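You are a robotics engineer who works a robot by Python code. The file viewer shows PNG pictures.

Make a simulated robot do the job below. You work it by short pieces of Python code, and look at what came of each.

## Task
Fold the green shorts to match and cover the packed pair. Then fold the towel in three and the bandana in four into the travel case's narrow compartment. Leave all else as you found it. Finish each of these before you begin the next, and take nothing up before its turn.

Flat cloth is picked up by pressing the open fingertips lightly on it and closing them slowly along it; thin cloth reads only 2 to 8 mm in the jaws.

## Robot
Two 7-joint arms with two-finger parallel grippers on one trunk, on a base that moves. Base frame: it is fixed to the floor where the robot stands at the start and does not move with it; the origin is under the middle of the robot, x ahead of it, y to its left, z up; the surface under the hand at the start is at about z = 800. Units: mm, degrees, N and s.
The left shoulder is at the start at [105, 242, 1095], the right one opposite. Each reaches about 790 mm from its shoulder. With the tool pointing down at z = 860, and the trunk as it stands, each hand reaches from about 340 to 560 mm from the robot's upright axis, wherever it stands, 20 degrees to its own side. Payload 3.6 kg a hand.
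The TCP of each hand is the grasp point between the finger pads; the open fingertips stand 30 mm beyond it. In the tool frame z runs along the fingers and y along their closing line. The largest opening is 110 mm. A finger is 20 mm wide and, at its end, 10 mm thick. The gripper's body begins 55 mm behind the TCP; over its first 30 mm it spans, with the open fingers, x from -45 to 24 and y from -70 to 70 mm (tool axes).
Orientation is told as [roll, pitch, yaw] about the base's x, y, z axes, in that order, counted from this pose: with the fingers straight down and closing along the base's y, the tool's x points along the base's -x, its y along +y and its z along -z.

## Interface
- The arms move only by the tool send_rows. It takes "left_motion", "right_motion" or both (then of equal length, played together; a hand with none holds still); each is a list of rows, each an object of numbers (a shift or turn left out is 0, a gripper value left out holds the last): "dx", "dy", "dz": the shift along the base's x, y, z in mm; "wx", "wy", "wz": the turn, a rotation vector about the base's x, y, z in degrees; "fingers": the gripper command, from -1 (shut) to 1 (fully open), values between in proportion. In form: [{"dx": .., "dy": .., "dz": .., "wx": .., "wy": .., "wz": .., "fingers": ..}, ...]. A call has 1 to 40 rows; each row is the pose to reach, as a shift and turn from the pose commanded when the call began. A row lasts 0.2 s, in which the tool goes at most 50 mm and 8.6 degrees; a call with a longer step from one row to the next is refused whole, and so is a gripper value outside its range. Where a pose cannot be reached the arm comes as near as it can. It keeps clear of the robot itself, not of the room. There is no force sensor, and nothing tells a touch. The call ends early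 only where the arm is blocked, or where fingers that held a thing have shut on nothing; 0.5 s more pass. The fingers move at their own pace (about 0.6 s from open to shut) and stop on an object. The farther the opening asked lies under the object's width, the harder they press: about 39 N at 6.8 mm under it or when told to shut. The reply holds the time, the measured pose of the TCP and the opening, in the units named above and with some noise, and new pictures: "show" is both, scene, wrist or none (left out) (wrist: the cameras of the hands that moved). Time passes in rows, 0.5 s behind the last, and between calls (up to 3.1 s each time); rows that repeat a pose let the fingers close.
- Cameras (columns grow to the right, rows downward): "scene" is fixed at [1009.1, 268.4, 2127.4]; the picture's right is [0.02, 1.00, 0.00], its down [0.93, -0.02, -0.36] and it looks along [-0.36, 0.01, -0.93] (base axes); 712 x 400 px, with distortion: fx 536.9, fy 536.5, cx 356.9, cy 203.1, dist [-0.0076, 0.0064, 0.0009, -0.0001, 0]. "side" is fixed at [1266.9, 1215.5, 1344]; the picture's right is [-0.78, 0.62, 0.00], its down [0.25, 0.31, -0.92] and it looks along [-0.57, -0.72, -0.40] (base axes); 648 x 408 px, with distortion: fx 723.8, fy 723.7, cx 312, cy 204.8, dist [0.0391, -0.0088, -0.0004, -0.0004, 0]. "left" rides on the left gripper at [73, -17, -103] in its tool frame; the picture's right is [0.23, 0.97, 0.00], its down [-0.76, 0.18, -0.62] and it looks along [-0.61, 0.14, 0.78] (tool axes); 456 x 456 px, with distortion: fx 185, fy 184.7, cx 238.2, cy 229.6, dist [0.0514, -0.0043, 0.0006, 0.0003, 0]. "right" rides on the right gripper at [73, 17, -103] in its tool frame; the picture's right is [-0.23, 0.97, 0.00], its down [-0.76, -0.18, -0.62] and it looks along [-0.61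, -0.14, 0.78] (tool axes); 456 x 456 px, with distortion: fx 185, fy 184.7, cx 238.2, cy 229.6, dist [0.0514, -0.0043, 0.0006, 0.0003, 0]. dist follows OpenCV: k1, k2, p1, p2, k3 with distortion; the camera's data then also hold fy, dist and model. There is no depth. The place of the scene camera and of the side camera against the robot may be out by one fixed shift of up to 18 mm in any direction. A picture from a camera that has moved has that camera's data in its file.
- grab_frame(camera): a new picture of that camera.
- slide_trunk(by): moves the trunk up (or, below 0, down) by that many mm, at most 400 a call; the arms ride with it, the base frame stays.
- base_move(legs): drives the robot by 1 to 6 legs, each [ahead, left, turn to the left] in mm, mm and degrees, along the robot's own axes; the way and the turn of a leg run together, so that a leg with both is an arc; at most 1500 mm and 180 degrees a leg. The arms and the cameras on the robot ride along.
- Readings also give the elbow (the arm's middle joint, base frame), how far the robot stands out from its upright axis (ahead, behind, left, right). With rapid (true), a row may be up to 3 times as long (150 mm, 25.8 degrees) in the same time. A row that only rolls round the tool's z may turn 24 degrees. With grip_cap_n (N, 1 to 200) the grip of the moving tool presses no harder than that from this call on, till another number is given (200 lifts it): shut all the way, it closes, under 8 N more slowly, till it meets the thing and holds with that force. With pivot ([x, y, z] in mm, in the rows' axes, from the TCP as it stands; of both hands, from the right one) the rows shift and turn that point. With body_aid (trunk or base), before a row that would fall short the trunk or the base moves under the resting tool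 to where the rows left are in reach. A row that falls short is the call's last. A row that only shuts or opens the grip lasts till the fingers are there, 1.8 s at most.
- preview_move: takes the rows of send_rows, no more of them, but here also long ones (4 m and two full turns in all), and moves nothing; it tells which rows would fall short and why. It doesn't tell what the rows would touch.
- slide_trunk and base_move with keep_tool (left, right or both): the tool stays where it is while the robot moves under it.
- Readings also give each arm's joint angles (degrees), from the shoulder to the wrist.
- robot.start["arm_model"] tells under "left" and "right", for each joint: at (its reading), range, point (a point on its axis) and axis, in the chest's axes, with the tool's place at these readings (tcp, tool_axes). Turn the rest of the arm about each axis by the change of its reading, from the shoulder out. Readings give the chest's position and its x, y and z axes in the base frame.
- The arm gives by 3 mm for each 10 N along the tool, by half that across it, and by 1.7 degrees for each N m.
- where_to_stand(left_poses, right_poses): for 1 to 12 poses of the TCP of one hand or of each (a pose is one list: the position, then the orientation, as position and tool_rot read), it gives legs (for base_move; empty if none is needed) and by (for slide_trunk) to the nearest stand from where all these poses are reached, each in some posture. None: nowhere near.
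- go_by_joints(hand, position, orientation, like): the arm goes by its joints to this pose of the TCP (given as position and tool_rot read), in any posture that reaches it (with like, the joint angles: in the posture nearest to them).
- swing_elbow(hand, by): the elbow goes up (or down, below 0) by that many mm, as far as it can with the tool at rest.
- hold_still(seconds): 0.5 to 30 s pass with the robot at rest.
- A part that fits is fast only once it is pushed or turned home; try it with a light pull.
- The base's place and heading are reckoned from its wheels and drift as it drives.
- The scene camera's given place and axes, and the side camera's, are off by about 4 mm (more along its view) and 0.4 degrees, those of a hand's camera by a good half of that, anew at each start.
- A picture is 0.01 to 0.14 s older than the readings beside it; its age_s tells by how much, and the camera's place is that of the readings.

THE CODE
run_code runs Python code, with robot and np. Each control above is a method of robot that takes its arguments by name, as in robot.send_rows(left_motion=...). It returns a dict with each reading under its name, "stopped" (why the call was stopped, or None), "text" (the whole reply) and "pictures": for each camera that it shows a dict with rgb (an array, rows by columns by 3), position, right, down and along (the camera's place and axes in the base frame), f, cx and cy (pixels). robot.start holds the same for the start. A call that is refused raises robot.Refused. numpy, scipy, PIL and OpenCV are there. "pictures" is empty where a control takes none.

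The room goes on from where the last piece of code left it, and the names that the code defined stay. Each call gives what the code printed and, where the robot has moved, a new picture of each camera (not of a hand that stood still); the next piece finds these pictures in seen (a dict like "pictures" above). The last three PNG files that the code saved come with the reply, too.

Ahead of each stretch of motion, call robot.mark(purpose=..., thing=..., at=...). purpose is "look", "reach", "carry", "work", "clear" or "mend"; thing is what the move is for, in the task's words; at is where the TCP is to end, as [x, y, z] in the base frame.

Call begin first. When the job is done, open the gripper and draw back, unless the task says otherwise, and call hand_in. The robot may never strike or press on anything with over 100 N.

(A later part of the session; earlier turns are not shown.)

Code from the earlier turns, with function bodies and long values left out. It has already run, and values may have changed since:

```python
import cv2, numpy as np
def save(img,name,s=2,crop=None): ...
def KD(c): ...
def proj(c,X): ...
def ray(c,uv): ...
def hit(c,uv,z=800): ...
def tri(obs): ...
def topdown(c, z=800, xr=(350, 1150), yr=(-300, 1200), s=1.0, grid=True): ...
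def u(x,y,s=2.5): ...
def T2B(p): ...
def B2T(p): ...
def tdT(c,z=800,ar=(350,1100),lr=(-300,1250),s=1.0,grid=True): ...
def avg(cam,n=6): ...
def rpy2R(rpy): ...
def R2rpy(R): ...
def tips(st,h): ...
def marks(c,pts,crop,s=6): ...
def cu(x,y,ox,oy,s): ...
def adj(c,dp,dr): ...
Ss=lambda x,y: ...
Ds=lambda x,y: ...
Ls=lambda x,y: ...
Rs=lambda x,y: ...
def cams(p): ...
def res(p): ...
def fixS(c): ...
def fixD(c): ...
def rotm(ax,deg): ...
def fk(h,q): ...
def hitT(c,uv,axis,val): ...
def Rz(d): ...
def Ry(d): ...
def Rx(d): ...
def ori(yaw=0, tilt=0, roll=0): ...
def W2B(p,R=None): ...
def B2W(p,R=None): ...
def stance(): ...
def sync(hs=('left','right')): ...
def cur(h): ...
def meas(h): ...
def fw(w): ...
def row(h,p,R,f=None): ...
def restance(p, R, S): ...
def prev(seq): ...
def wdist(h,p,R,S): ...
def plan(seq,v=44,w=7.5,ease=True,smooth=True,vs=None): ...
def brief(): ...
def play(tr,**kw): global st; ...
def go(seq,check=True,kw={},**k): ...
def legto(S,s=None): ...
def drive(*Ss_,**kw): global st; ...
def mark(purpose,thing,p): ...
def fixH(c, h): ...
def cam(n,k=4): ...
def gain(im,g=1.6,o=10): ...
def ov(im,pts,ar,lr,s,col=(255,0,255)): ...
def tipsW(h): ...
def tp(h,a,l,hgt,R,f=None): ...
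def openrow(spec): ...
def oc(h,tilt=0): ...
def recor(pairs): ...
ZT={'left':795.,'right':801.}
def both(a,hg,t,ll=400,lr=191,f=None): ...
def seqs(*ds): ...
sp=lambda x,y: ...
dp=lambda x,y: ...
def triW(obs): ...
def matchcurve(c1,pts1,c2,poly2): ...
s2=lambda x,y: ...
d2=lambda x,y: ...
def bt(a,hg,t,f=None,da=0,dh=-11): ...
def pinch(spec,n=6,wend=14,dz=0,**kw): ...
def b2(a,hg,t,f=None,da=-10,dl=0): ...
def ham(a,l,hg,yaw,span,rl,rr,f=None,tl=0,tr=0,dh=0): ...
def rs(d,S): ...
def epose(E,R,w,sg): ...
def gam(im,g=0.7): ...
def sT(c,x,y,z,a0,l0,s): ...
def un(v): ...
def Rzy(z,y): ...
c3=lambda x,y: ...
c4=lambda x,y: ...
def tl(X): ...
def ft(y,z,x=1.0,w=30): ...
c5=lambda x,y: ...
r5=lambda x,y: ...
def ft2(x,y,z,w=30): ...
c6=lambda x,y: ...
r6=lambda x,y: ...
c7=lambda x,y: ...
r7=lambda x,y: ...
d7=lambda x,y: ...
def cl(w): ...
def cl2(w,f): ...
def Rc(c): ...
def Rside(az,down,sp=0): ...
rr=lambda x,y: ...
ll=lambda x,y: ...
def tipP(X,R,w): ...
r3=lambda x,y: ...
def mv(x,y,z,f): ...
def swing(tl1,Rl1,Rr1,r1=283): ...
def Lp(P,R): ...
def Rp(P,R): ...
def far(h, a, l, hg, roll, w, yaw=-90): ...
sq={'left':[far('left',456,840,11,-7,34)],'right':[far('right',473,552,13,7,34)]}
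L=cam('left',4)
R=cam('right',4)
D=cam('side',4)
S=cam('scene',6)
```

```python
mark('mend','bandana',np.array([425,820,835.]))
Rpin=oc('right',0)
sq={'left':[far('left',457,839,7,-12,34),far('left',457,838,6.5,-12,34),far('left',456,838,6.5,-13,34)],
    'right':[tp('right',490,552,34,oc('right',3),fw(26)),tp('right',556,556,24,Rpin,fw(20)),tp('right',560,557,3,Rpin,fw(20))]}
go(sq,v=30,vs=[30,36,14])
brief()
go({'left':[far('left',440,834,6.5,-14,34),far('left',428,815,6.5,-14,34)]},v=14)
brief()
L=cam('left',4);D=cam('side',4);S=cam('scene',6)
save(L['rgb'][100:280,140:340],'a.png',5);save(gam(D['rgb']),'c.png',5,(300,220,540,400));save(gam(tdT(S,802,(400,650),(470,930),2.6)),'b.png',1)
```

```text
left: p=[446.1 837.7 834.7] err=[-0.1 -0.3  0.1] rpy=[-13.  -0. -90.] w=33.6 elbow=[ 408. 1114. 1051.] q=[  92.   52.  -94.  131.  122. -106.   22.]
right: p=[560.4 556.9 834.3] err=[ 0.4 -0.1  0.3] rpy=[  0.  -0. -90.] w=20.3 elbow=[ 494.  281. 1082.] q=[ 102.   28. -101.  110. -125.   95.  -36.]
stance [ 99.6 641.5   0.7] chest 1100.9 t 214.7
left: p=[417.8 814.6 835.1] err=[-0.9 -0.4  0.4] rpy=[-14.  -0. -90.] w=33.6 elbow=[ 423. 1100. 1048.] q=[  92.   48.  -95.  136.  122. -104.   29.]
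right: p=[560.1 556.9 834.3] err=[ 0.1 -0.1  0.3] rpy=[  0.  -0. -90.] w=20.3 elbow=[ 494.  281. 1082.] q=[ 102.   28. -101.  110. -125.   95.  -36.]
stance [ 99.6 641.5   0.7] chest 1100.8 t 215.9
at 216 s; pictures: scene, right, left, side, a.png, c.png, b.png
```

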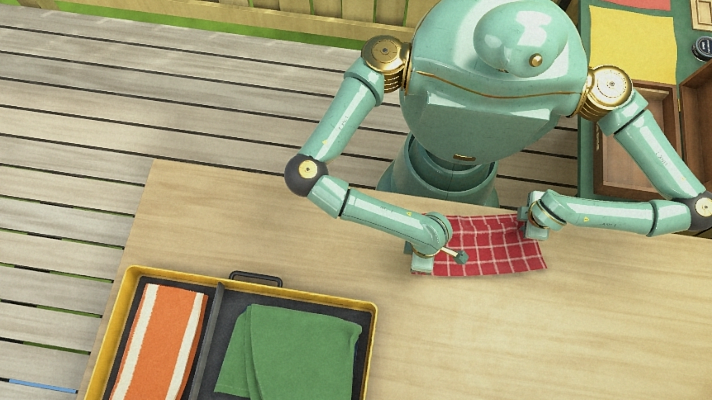

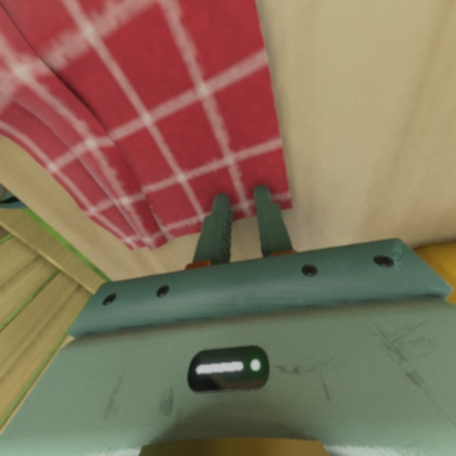

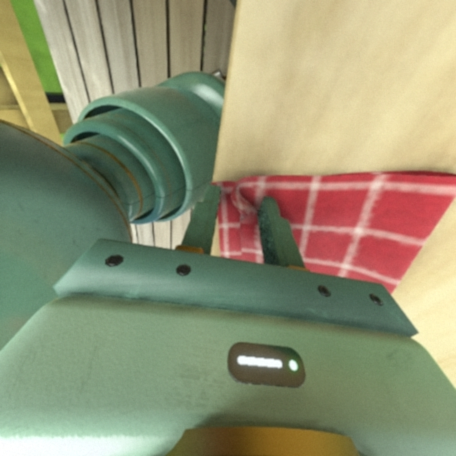

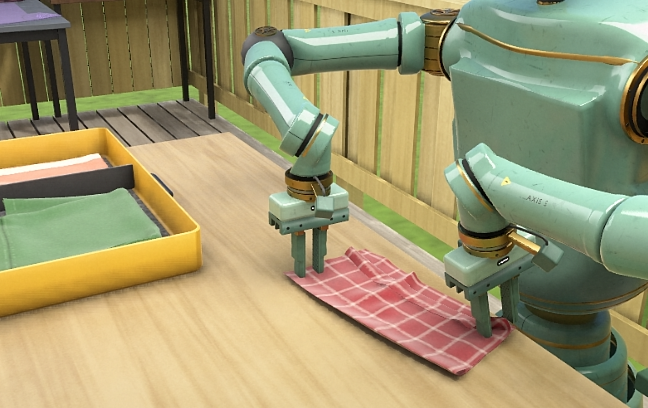

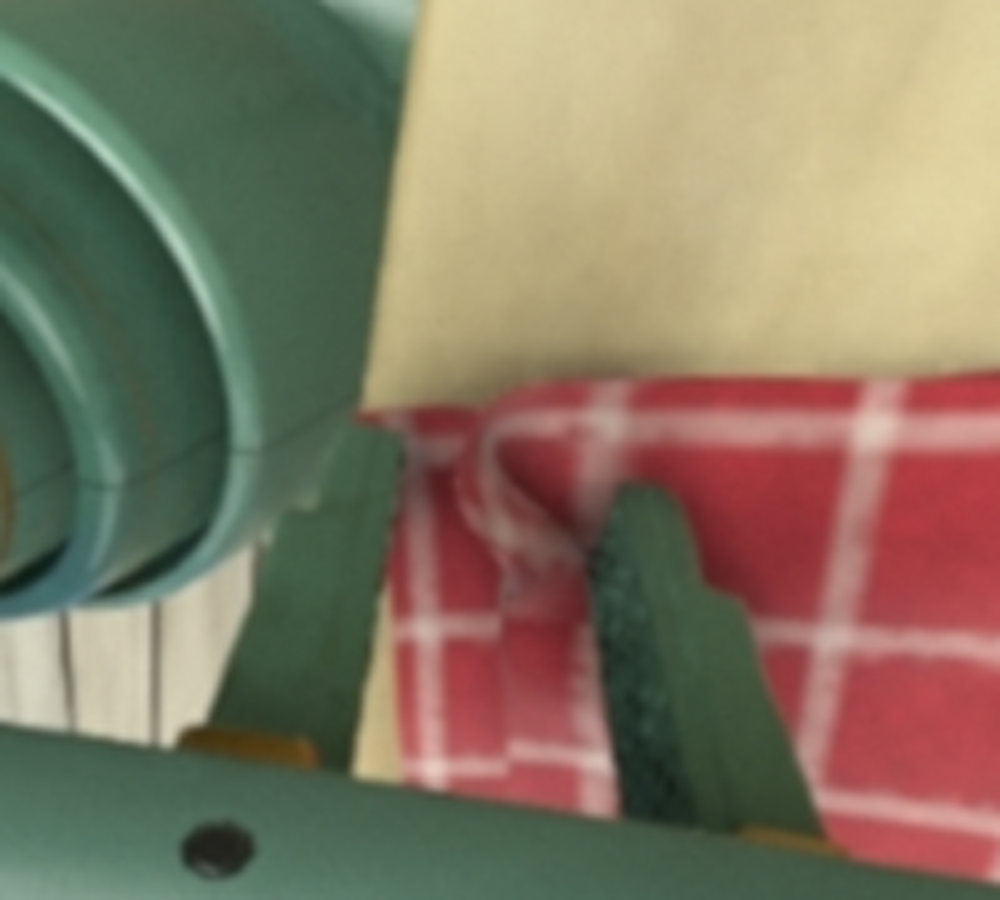

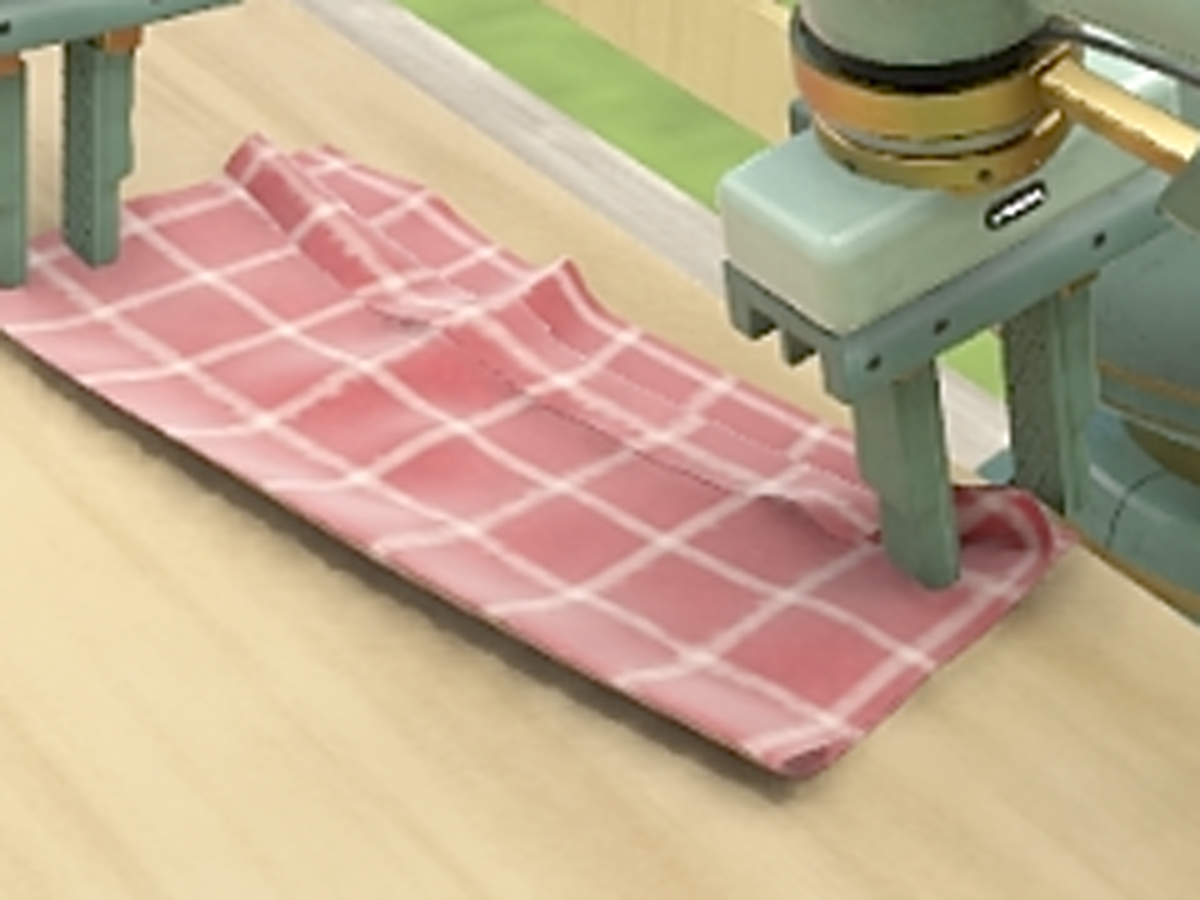

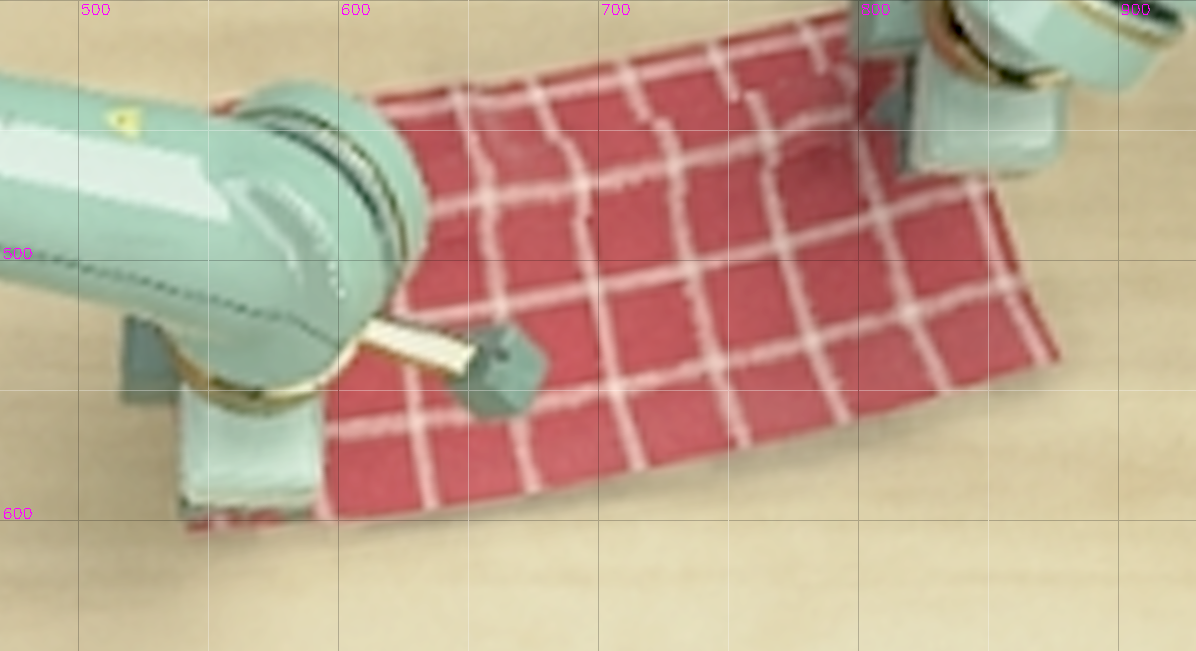

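```python
mark('mend','bandana',np.array([560,700,830.]))
sq={'left':[far('left',430,815,2,-12,34),far('left',470,832,2,-12,34),far('left',522,844,2,-12,34)],
    'right':[tp('right',560,557,1,Rpin,fw(20)),tp('right',575,556,1.5,Rpin,fw(20)),tp('right',601,555,2,Rpin,fw(20))]}
go(sq,v=24,vs=[8,22,22])
brief()
L=cam('left',4);R=cam('right',4);D=cam('side',4);S=cam('scene',6)
save(np.hstack([L['rgb'][:300],gam(R['rgb'][:300],.7)]),'a.png',2);save(gam(D['rgb']),'c.png',4,(220,200,520,408));save(gam(tdT(S,802,(420,690),(470,930),2.6)),'b.png',1)
```

```text
left: p=[509.7 842.6 833.1] err=[-1.9 -1.4  3.2] rpy=[-12.   0. -90.] w=33.0 elbow=[ 423. 1100. 1053.] q=[  93.   48.  -92.  118.  124. -108.   14.]
right: p=[598.9 555.1 834.6] err=[-2.1  0.1  1.6] rpy=[  0.  -0. -90.] w=20.3 elbow=[ 499.  291. 1084.] q=[ 102.   26. -101.  101. -122.   94.  -43.]
stance [ 99.6 641.5   0.7] chest 1101.1 t 217.8
at 218 s; pictures: scene, right, left, side, a.png, c.png, b.png
```

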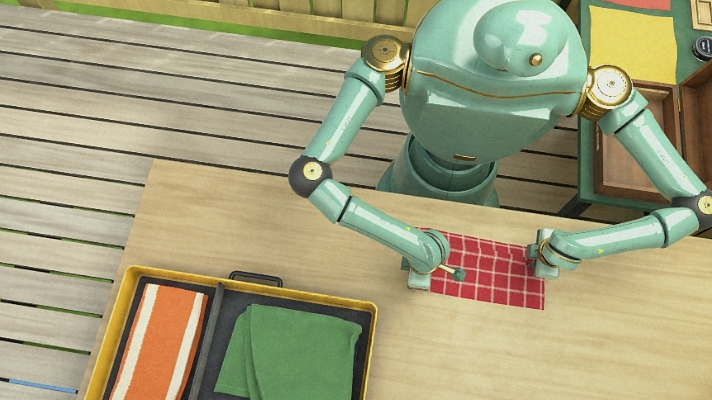

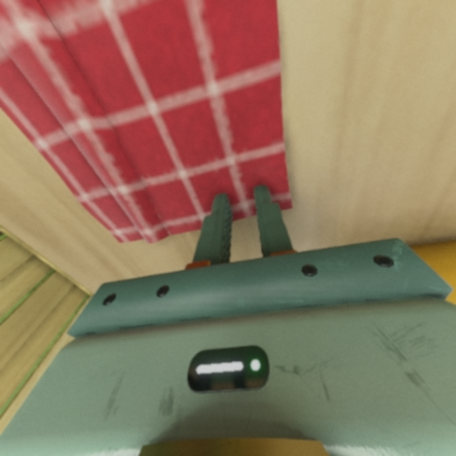

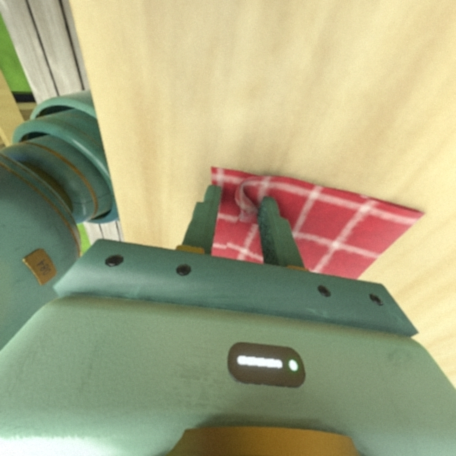

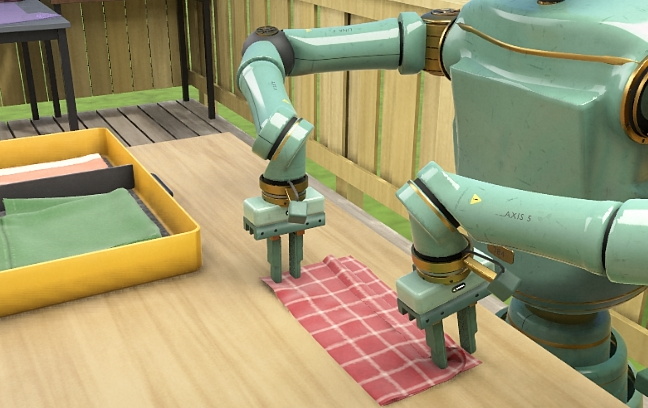

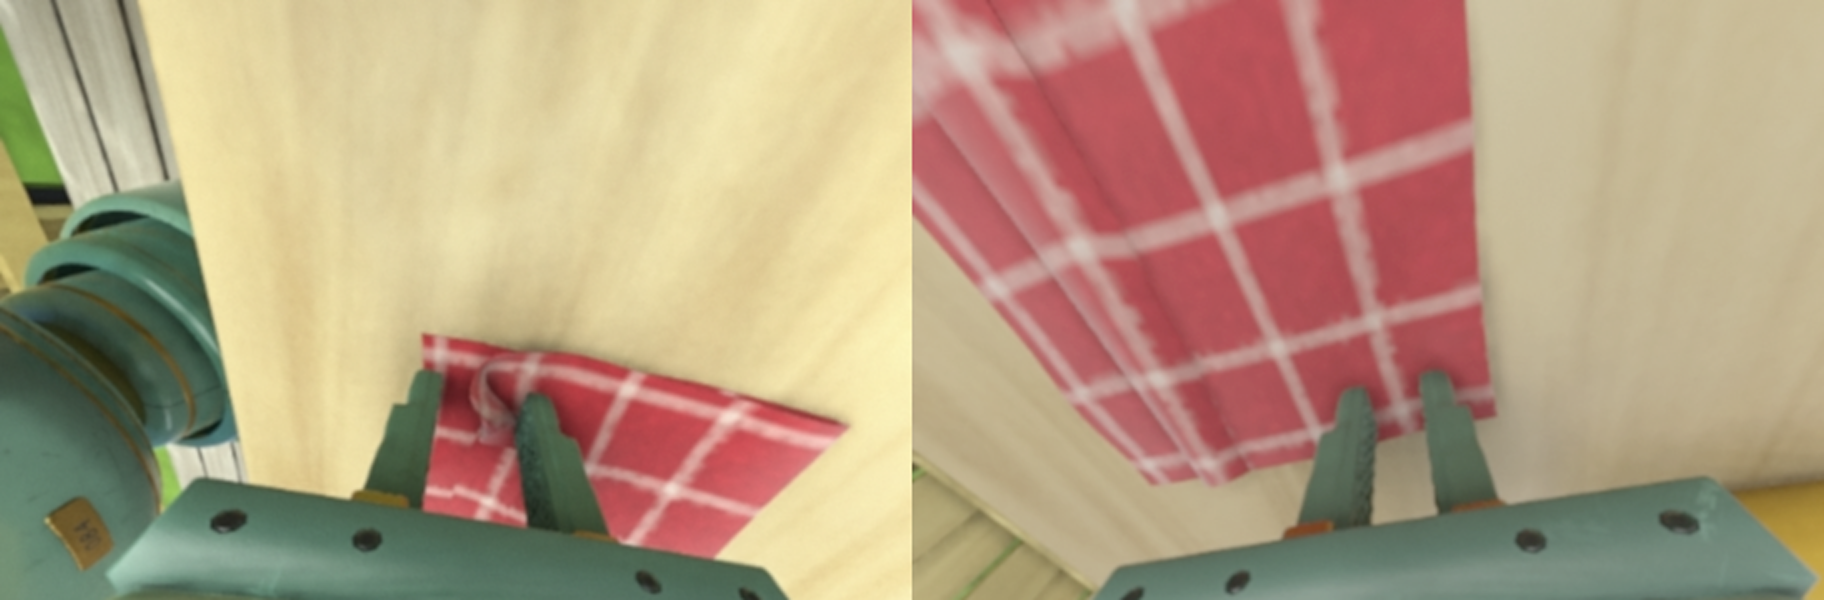

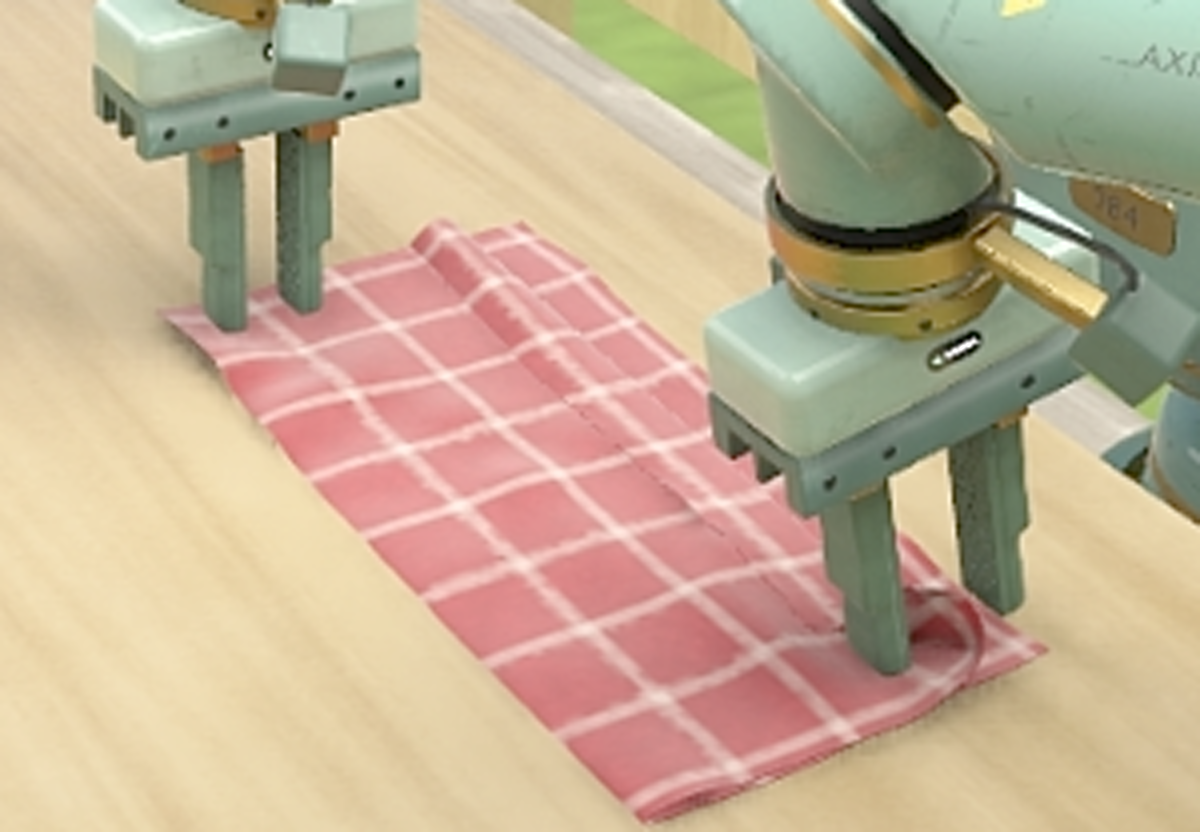

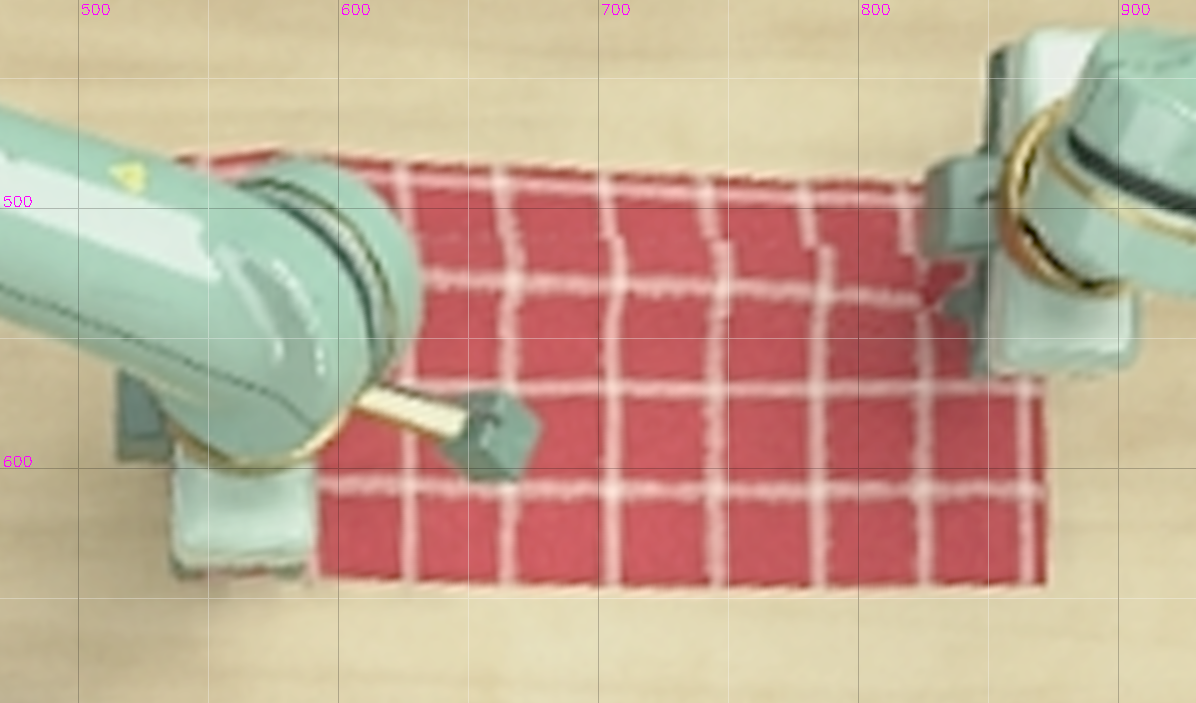

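```python
mark('mend','bandana',np.array([555,700,830.]))
sq={'left':[far('left',524,843,26,-10,30),far('left',562,790,24,-3,14),far('left',565,787,12,-2,14)],
    'right':[tp('right',600,556,22,Rpin,fw(20)),far('right',565,608,24,-2,14),far('right',563,610,12,-2,14)]}
if go(sq,v=30,vs=[24,36,14]):
    brief()
    L=cam('left',6);R=cam('right',6)
    save(np.hstack([tdT(R,805,(460,620),(560,690),5),tdT(L,799,(460,620),(740,880),5)]),'a.png',1)
```

```text
left: p=[558.8 786.1 837.5] err=[-0.3 -0.9  0.3] rpy=[ -2.   0. -90.] w=14.1 elbow=[ 459. 1055. 1050.] q=[  94.   38.  -91.  112.  116. -106.   18.]
right: p=[557.1 609.7 843.2] err=[ 0.1 -0.3 -0. ] rpy=[ -2.  -0. -90.] w=14.2 elbow=[ 511.  330. 1079.] q=[ 101.   19.  -99.  103. -123.   98.  -35.]
stance [ 99.6 641.5   0.7] chest 1100.7 t 219.2
at 219 s; pictures: scene, right, left, side, a.png
```

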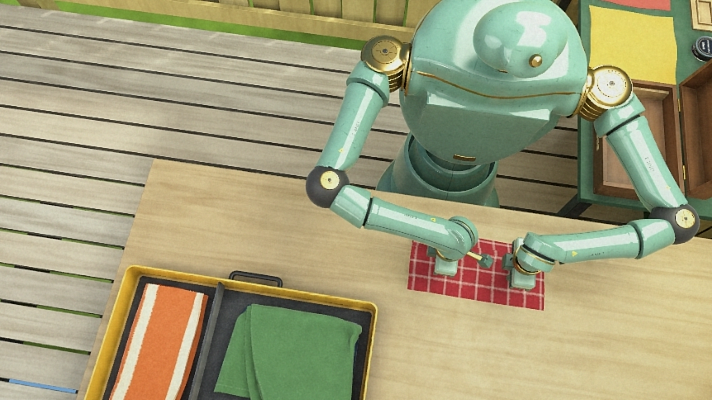

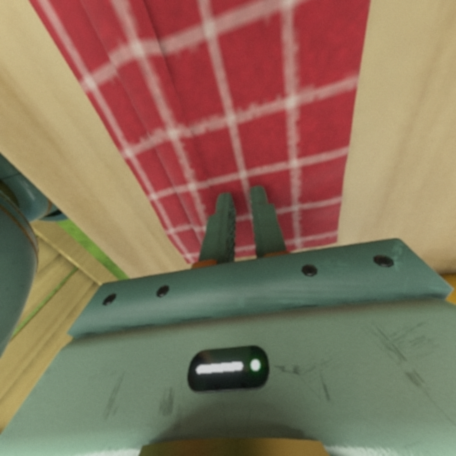

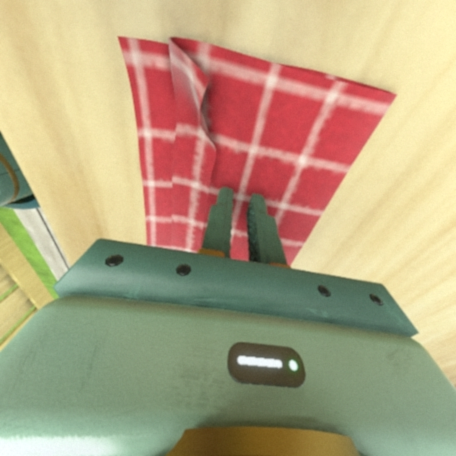

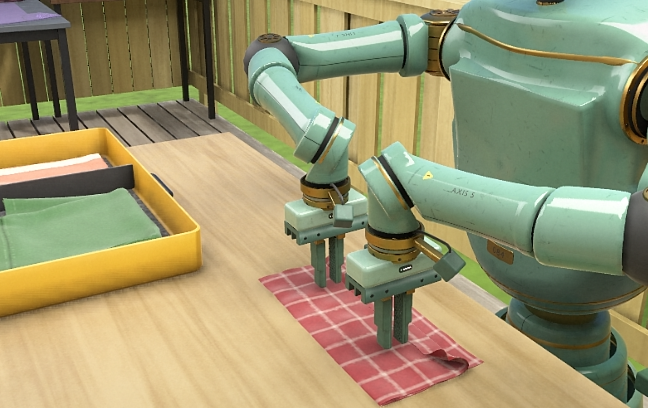

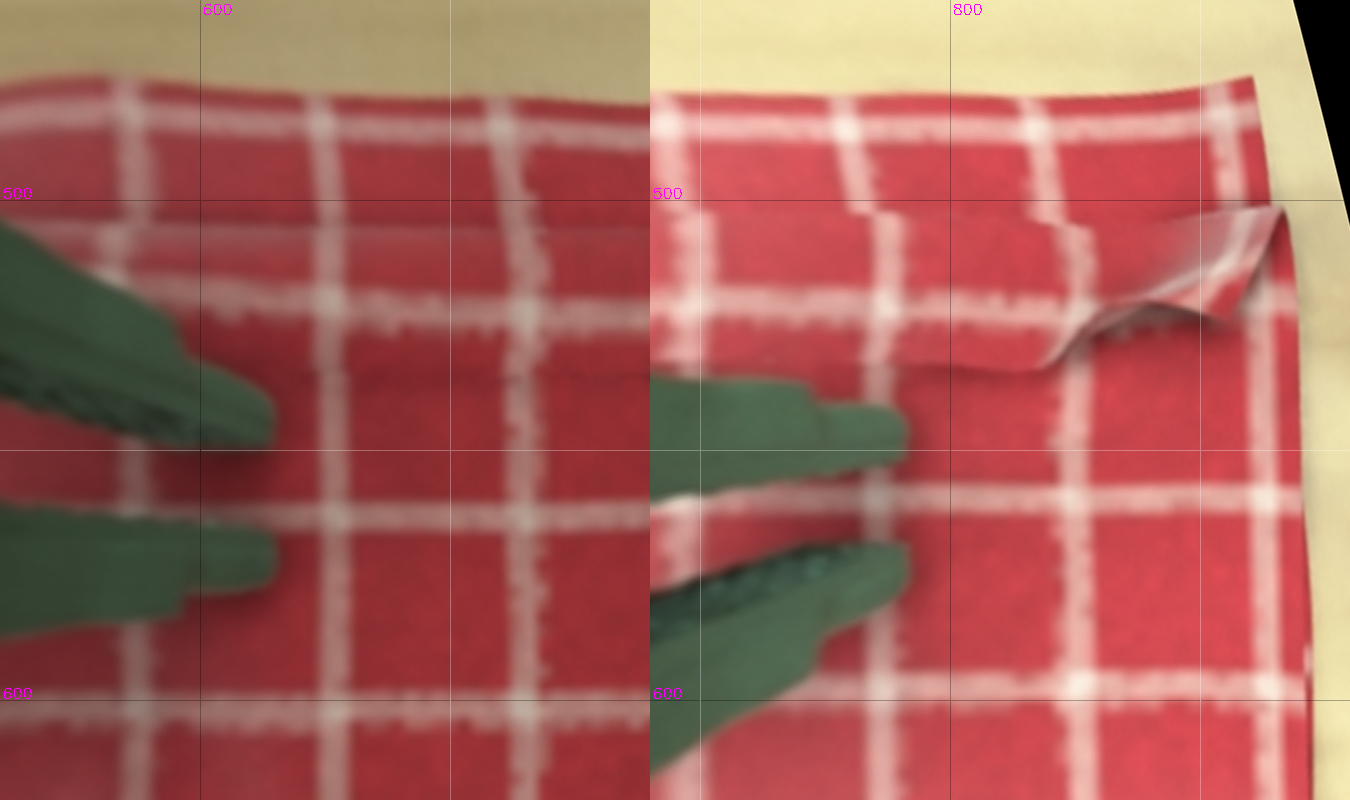

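```python
def stroke(ws): return {'left':[far('left',563,787,0.6,-2,w) for w in ws],'right':[far('right',563,610,0.8,-2,w) for w in ws]}
play({'left':[far('left',564,787,5,-2,14)]+stroke([14,14,20,26,32,38,44,50])['left'],'right':[far('right',563,610,5,-2,14)]+stroke([14,14,20,26,32,38,44,50])['right']})
brief()
L=cam('left',4);R=cam('right',4);D=cam('side',4)
save(np.hstack([L['rgb'][:300],gam(R['rgb'][:300],.7)]),'a.png',2);save(gam(D['rgb']),'c.png',4,(220,200,520,408))
```

```text
left: p=[538.9 786.4 828.9] err=[-0.2 -0.6  2.4] rpy=[ -1.  -0. -90.] w=49.8 elbow=[ 452. 1062. 1040.] q=[  91.   39.  -90.  117.  112. -106.   20.]
right: p=[538.6 610.6 834.4] err=[-0.4  0.6  1.7] rpy=[ -1.   0. -90.] w=50.9 elbow=[ 509.  327. 1073.] q=[ 100.   20.  -99.  107. -125.   97.  -31.]
stance [ 99.6 641.5   0.7] chest 1101.6 t 221.8
at 222 s; pictures: scene, right, left, side, a.png, c.png
```

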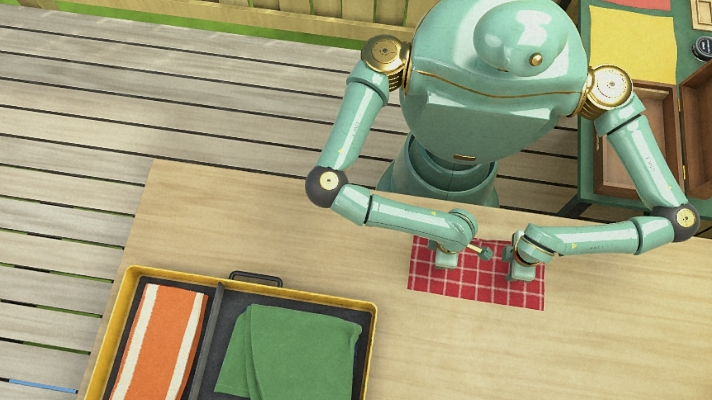

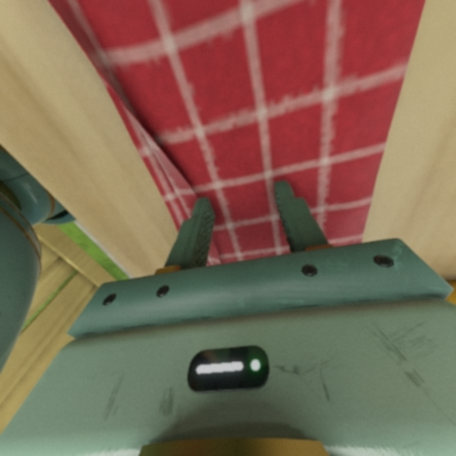

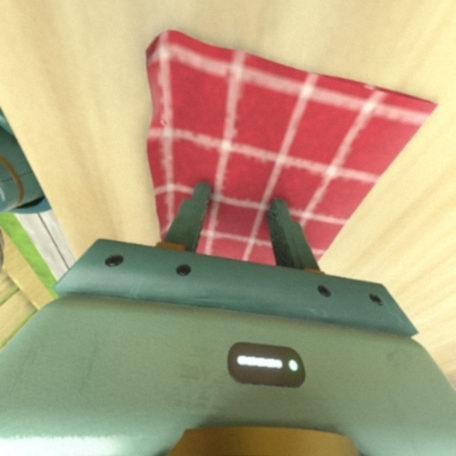

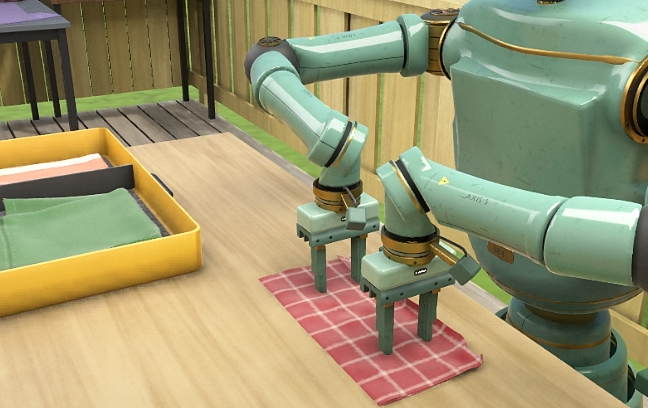

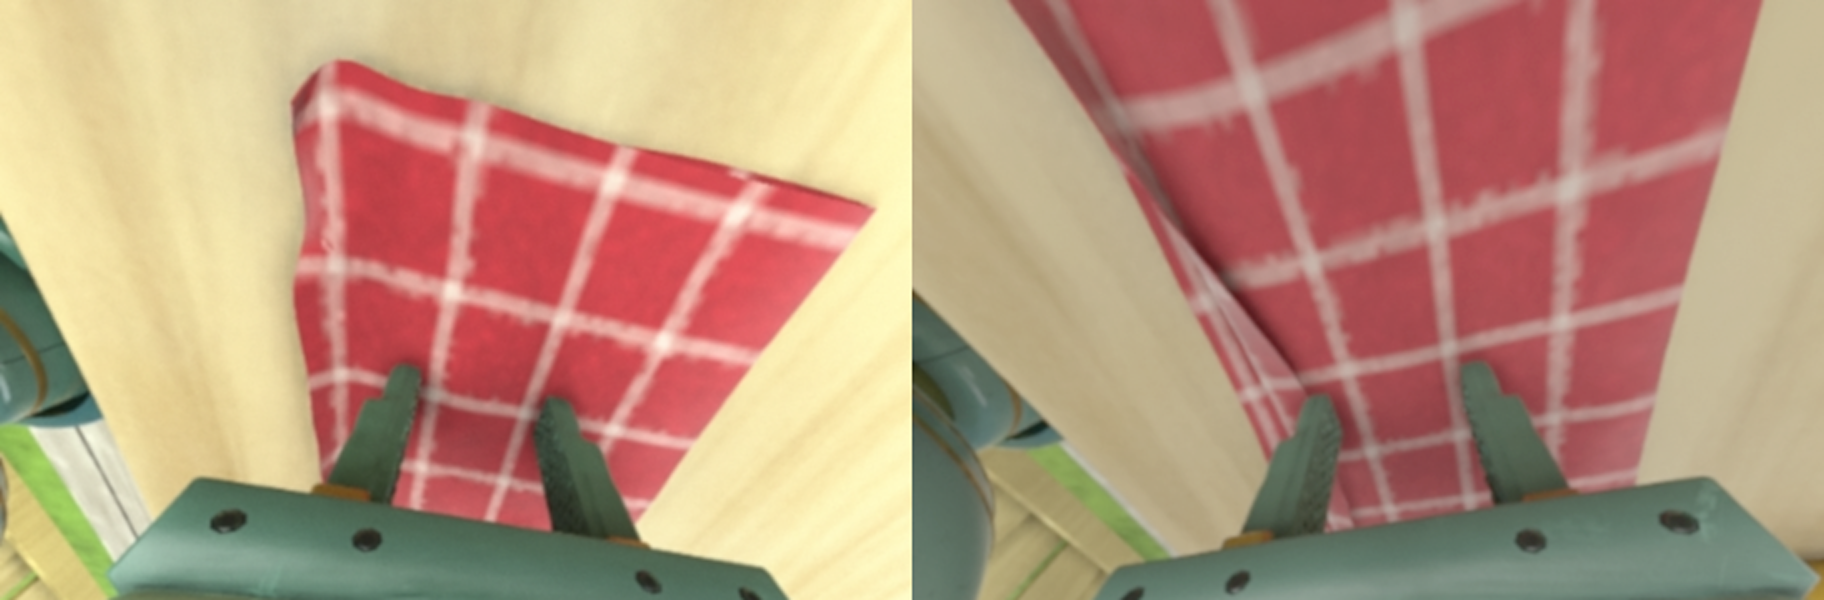

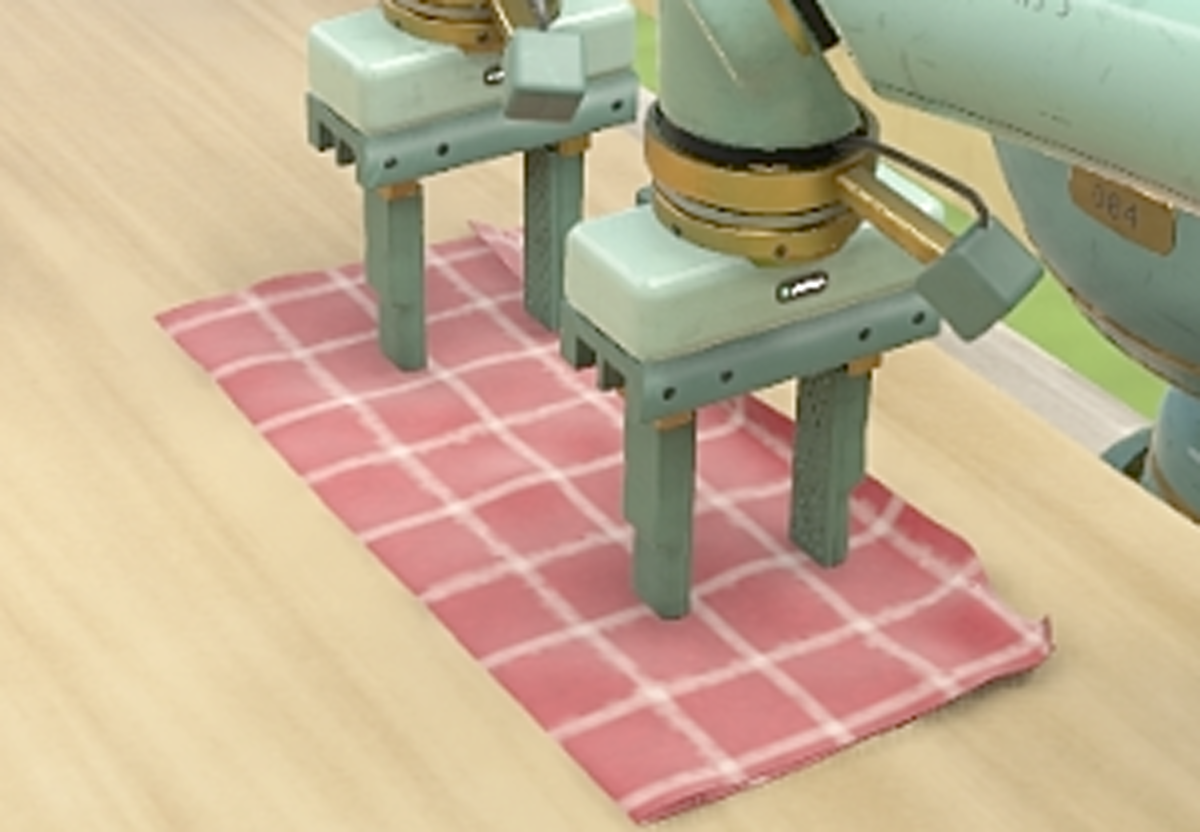

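```python
play(stroke([58,66,74,82,90,96]))
brief()
R=cam('right',3);L=cam('left',3)
save(np.hstack([L['rgb'][:300],gam(R['rgb'][:300],.7)]),'a.png',2)
```

```text
left: p=[516.8 786.3 829.5] err=[ 0.7 -0.7  2.2] rpy=[ -1.  -0. -90.] w=96.6 elbow=[ 448. 1067. 1041.] q=[  91.   40.  -91.  122.  112. -105.   24.]
right: p=[516.6 610.8 835.1] err=[0.5 0.8 1.6] rpy=[ -1.   0. -90.] w=95.7 elbow=[ 508.  325. 1072.] q=[ 100.   20.  -99.  112. -126.   98.  -26.]
stance [ 99.6 641.5   0.7] chest 1101.6 t 223.4
at 224 s; pictures: scene, right, left, side, a.png
```

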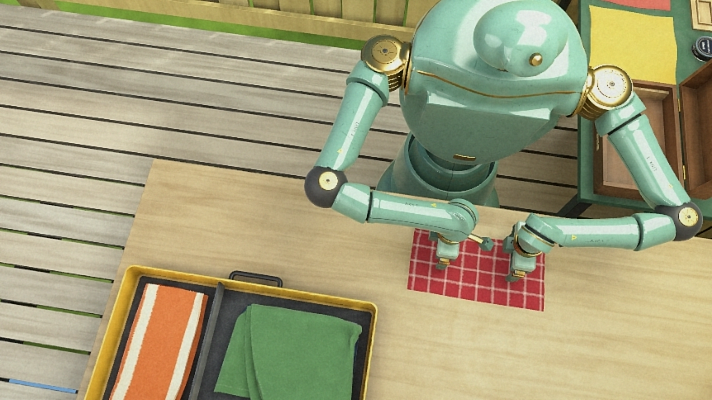

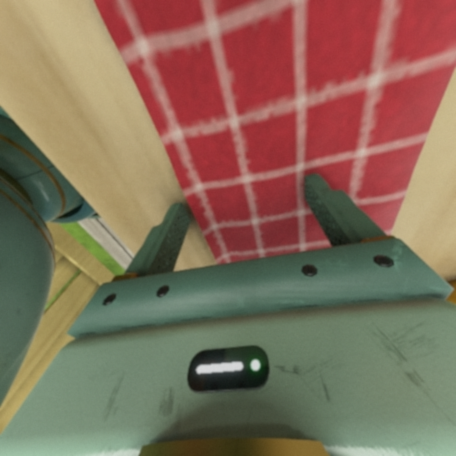

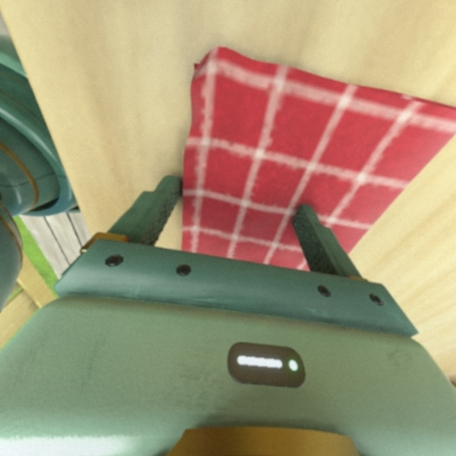

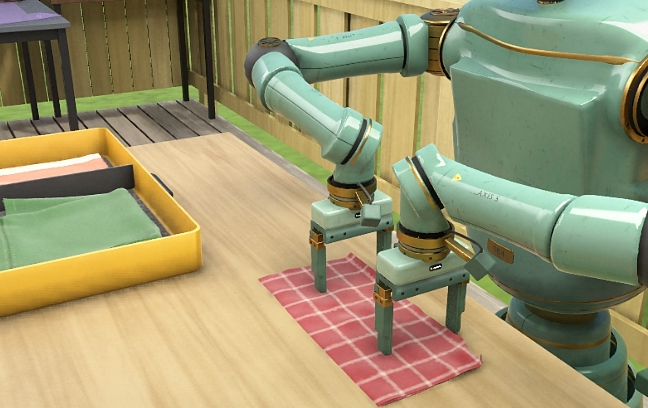

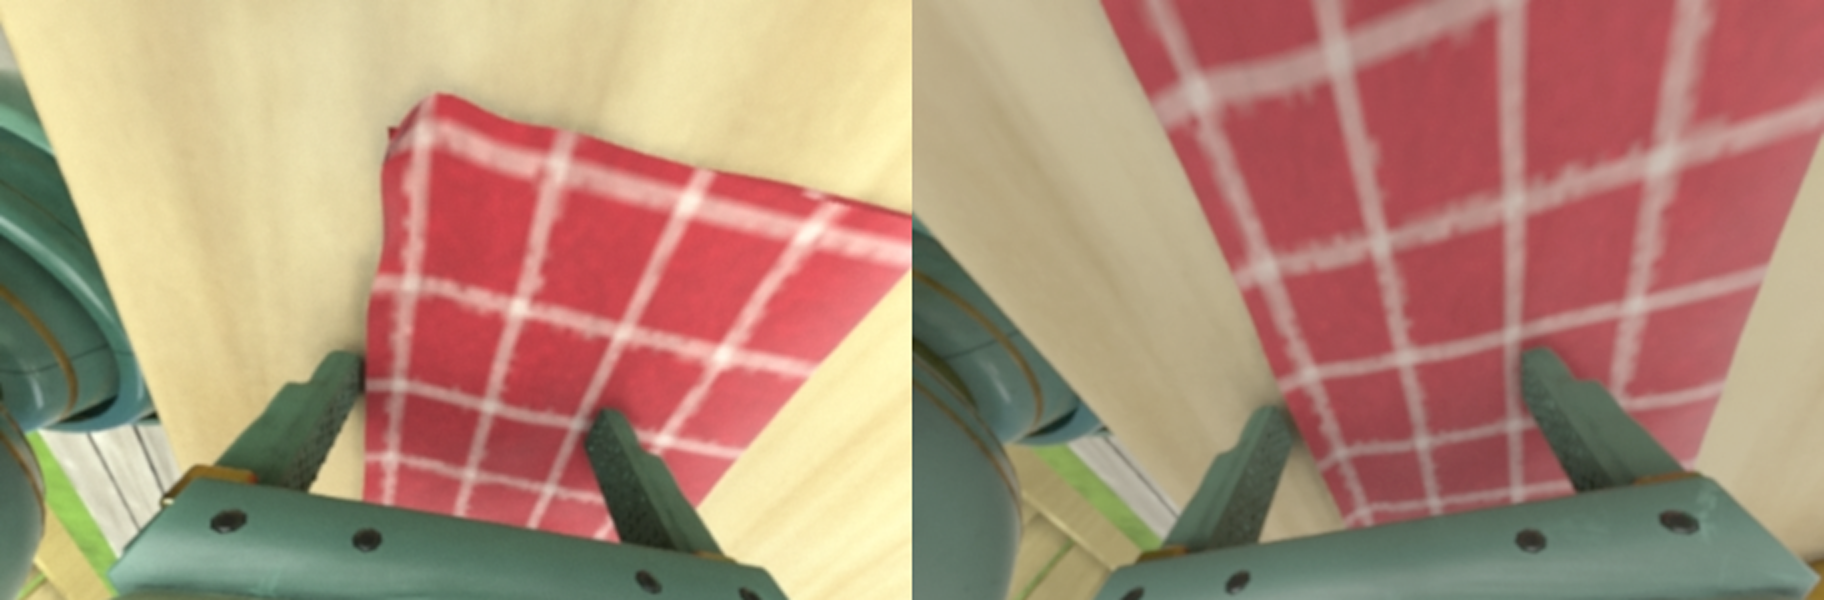

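```python
import inspect
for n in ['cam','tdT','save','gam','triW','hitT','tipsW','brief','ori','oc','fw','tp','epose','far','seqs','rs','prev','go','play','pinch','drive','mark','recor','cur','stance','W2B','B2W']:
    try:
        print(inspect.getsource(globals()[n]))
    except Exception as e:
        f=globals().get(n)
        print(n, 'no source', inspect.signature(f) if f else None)
brief()
```

```text
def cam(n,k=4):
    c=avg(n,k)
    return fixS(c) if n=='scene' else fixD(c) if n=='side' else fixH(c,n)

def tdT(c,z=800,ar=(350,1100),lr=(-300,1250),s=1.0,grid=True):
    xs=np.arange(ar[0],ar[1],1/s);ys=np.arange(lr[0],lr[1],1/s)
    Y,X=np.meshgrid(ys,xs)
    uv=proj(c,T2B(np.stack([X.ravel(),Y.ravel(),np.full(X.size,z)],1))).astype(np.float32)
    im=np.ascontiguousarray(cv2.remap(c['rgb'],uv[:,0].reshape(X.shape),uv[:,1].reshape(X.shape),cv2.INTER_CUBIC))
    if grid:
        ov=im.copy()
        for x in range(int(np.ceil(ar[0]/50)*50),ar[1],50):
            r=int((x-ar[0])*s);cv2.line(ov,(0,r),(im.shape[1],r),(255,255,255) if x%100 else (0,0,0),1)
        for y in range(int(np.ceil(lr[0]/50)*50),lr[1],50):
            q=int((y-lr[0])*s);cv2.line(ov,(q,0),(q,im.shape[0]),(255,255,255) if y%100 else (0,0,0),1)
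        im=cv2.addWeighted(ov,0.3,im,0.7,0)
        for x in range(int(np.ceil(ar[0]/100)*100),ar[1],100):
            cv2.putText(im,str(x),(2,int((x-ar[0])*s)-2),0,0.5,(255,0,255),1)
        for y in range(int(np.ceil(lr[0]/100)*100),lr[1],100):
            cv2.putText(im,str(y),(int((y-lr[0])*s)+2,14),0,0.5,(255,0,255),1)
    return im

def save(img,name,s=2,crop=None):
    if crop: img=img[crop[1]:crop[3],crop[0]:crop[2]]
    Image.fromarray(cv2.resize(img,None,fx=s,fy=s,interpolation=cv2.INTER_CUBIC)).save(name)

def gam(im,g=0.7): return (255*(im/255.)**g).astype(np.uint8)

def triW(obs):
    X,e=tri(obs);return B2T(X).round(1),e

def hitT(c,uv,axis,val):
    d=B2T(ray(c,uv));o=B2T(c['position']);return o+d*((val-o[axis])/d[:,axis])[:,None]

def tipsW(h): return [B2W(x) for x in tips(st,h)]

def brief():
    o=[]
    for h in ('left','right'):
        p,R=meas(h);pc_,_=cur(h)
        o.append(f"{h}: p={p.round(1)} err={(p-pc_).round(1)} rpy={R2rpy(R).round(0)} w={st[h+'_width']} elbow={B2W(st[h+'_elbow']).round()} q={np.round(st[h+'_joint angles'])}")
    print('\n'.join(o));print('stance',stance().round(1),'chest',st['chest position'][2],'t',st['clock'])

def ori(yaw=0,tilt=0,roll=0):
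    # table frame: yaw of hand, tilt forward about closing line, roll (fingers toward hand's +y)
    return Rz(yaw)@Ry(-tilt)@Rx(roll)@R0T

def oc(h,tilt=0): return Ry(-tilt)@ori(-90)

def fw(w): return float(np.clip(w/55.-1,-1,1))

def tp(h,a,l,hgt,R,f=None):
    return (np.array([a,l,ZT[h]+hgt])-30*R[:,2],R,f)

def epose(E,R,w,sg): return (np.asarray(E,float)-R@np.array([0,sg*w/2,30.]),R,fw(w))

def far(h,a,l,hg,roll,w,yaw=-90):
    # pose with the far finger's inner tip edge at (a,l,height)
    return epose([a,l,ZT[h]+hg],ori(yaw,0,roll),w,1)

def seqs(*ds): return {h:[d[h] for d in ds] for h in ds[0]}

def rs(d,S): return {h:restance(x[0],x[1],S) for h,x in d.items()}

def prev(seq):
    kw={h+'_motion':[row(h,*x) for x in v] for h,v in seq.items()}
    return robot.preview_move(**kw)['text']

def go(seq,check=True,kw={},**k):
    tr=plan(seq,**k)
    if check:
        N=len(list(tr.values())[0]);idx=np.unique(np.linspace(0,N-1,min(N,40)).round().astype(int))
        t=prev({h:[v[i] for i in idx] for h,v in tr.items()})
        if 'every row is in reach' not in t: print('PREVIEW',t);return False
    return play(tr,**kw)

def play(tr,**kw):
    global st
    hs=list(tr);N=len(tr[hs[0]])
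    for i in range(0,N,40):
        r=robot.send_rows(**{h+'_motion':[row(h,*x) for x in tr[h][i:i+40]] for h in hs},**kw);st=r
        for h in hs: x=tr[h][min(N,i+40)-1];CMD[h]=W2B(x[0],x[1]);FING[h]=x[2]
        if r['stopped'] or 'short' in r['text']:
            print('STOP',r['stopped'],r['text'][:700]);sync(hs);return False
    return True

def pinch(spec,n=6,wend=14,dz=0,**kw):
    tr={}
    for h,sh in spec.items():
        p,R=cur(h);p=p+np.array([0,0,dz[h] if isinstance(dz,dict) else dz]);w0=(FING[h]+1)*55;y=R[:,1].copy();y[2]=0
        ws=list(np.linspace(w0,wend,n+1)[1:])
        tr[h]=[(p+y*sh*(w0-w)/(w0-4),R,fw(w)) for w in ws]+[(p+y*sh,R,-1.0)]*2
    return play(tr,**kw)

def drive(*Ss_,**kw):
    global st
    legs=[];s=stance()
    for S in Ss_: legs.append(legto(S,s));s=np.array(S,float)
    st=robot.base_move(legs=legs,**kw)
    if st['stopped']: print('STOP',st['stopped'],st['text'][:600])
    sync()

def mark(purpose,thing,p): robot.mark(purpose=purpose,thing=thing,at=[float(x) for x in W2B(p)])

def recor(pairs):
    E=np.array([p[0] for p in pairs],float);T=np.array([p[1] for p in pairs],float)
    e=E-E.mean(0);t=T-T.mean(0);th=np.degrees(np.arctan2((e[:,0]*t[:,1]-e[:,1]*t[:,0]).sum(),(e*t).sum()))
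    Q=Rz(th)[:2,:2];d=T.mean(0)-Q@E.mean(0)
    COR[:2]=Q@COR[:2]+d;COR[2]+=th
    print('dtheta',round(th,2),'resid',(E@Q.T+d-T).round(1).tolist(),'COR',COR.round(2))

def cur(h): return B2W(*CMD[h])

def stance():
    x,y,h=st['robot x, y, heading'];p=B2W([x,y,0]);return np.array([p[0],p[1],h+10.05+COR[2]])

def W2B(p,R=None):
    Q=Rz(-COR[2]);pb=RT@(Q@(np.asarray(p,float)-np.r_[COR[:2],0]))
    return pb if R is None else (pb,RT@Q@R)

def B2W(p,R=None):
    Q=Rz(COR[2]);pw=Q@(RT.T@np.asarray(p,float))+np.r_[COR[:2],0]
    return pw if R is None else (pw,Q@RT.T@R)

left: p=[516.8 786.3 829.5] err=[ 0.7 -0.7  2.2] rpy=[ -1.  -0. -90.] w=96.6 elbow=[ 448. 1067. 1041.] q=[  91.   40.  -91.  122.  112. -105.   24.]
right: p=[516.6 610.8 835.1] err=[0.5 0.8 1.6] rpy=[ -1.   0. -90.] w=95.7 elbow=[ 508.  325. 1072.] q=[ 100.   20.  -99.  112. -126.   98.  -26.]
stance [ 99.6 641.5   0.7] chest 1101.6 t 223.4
at 224 s; pictures: none, as the robot has not moved
```

```python
cs=cam('scene');cd=cam('side')
save(gam(tdT(cs,801,(350,1100),(-300,1100),1.0)),'a.png',1)
save(cd['rgb'],'b.png',2)
save(cs['rgb'],'c.png',2)
```

```text
at 224 s; pictures: a.png, b.png, c.png
```

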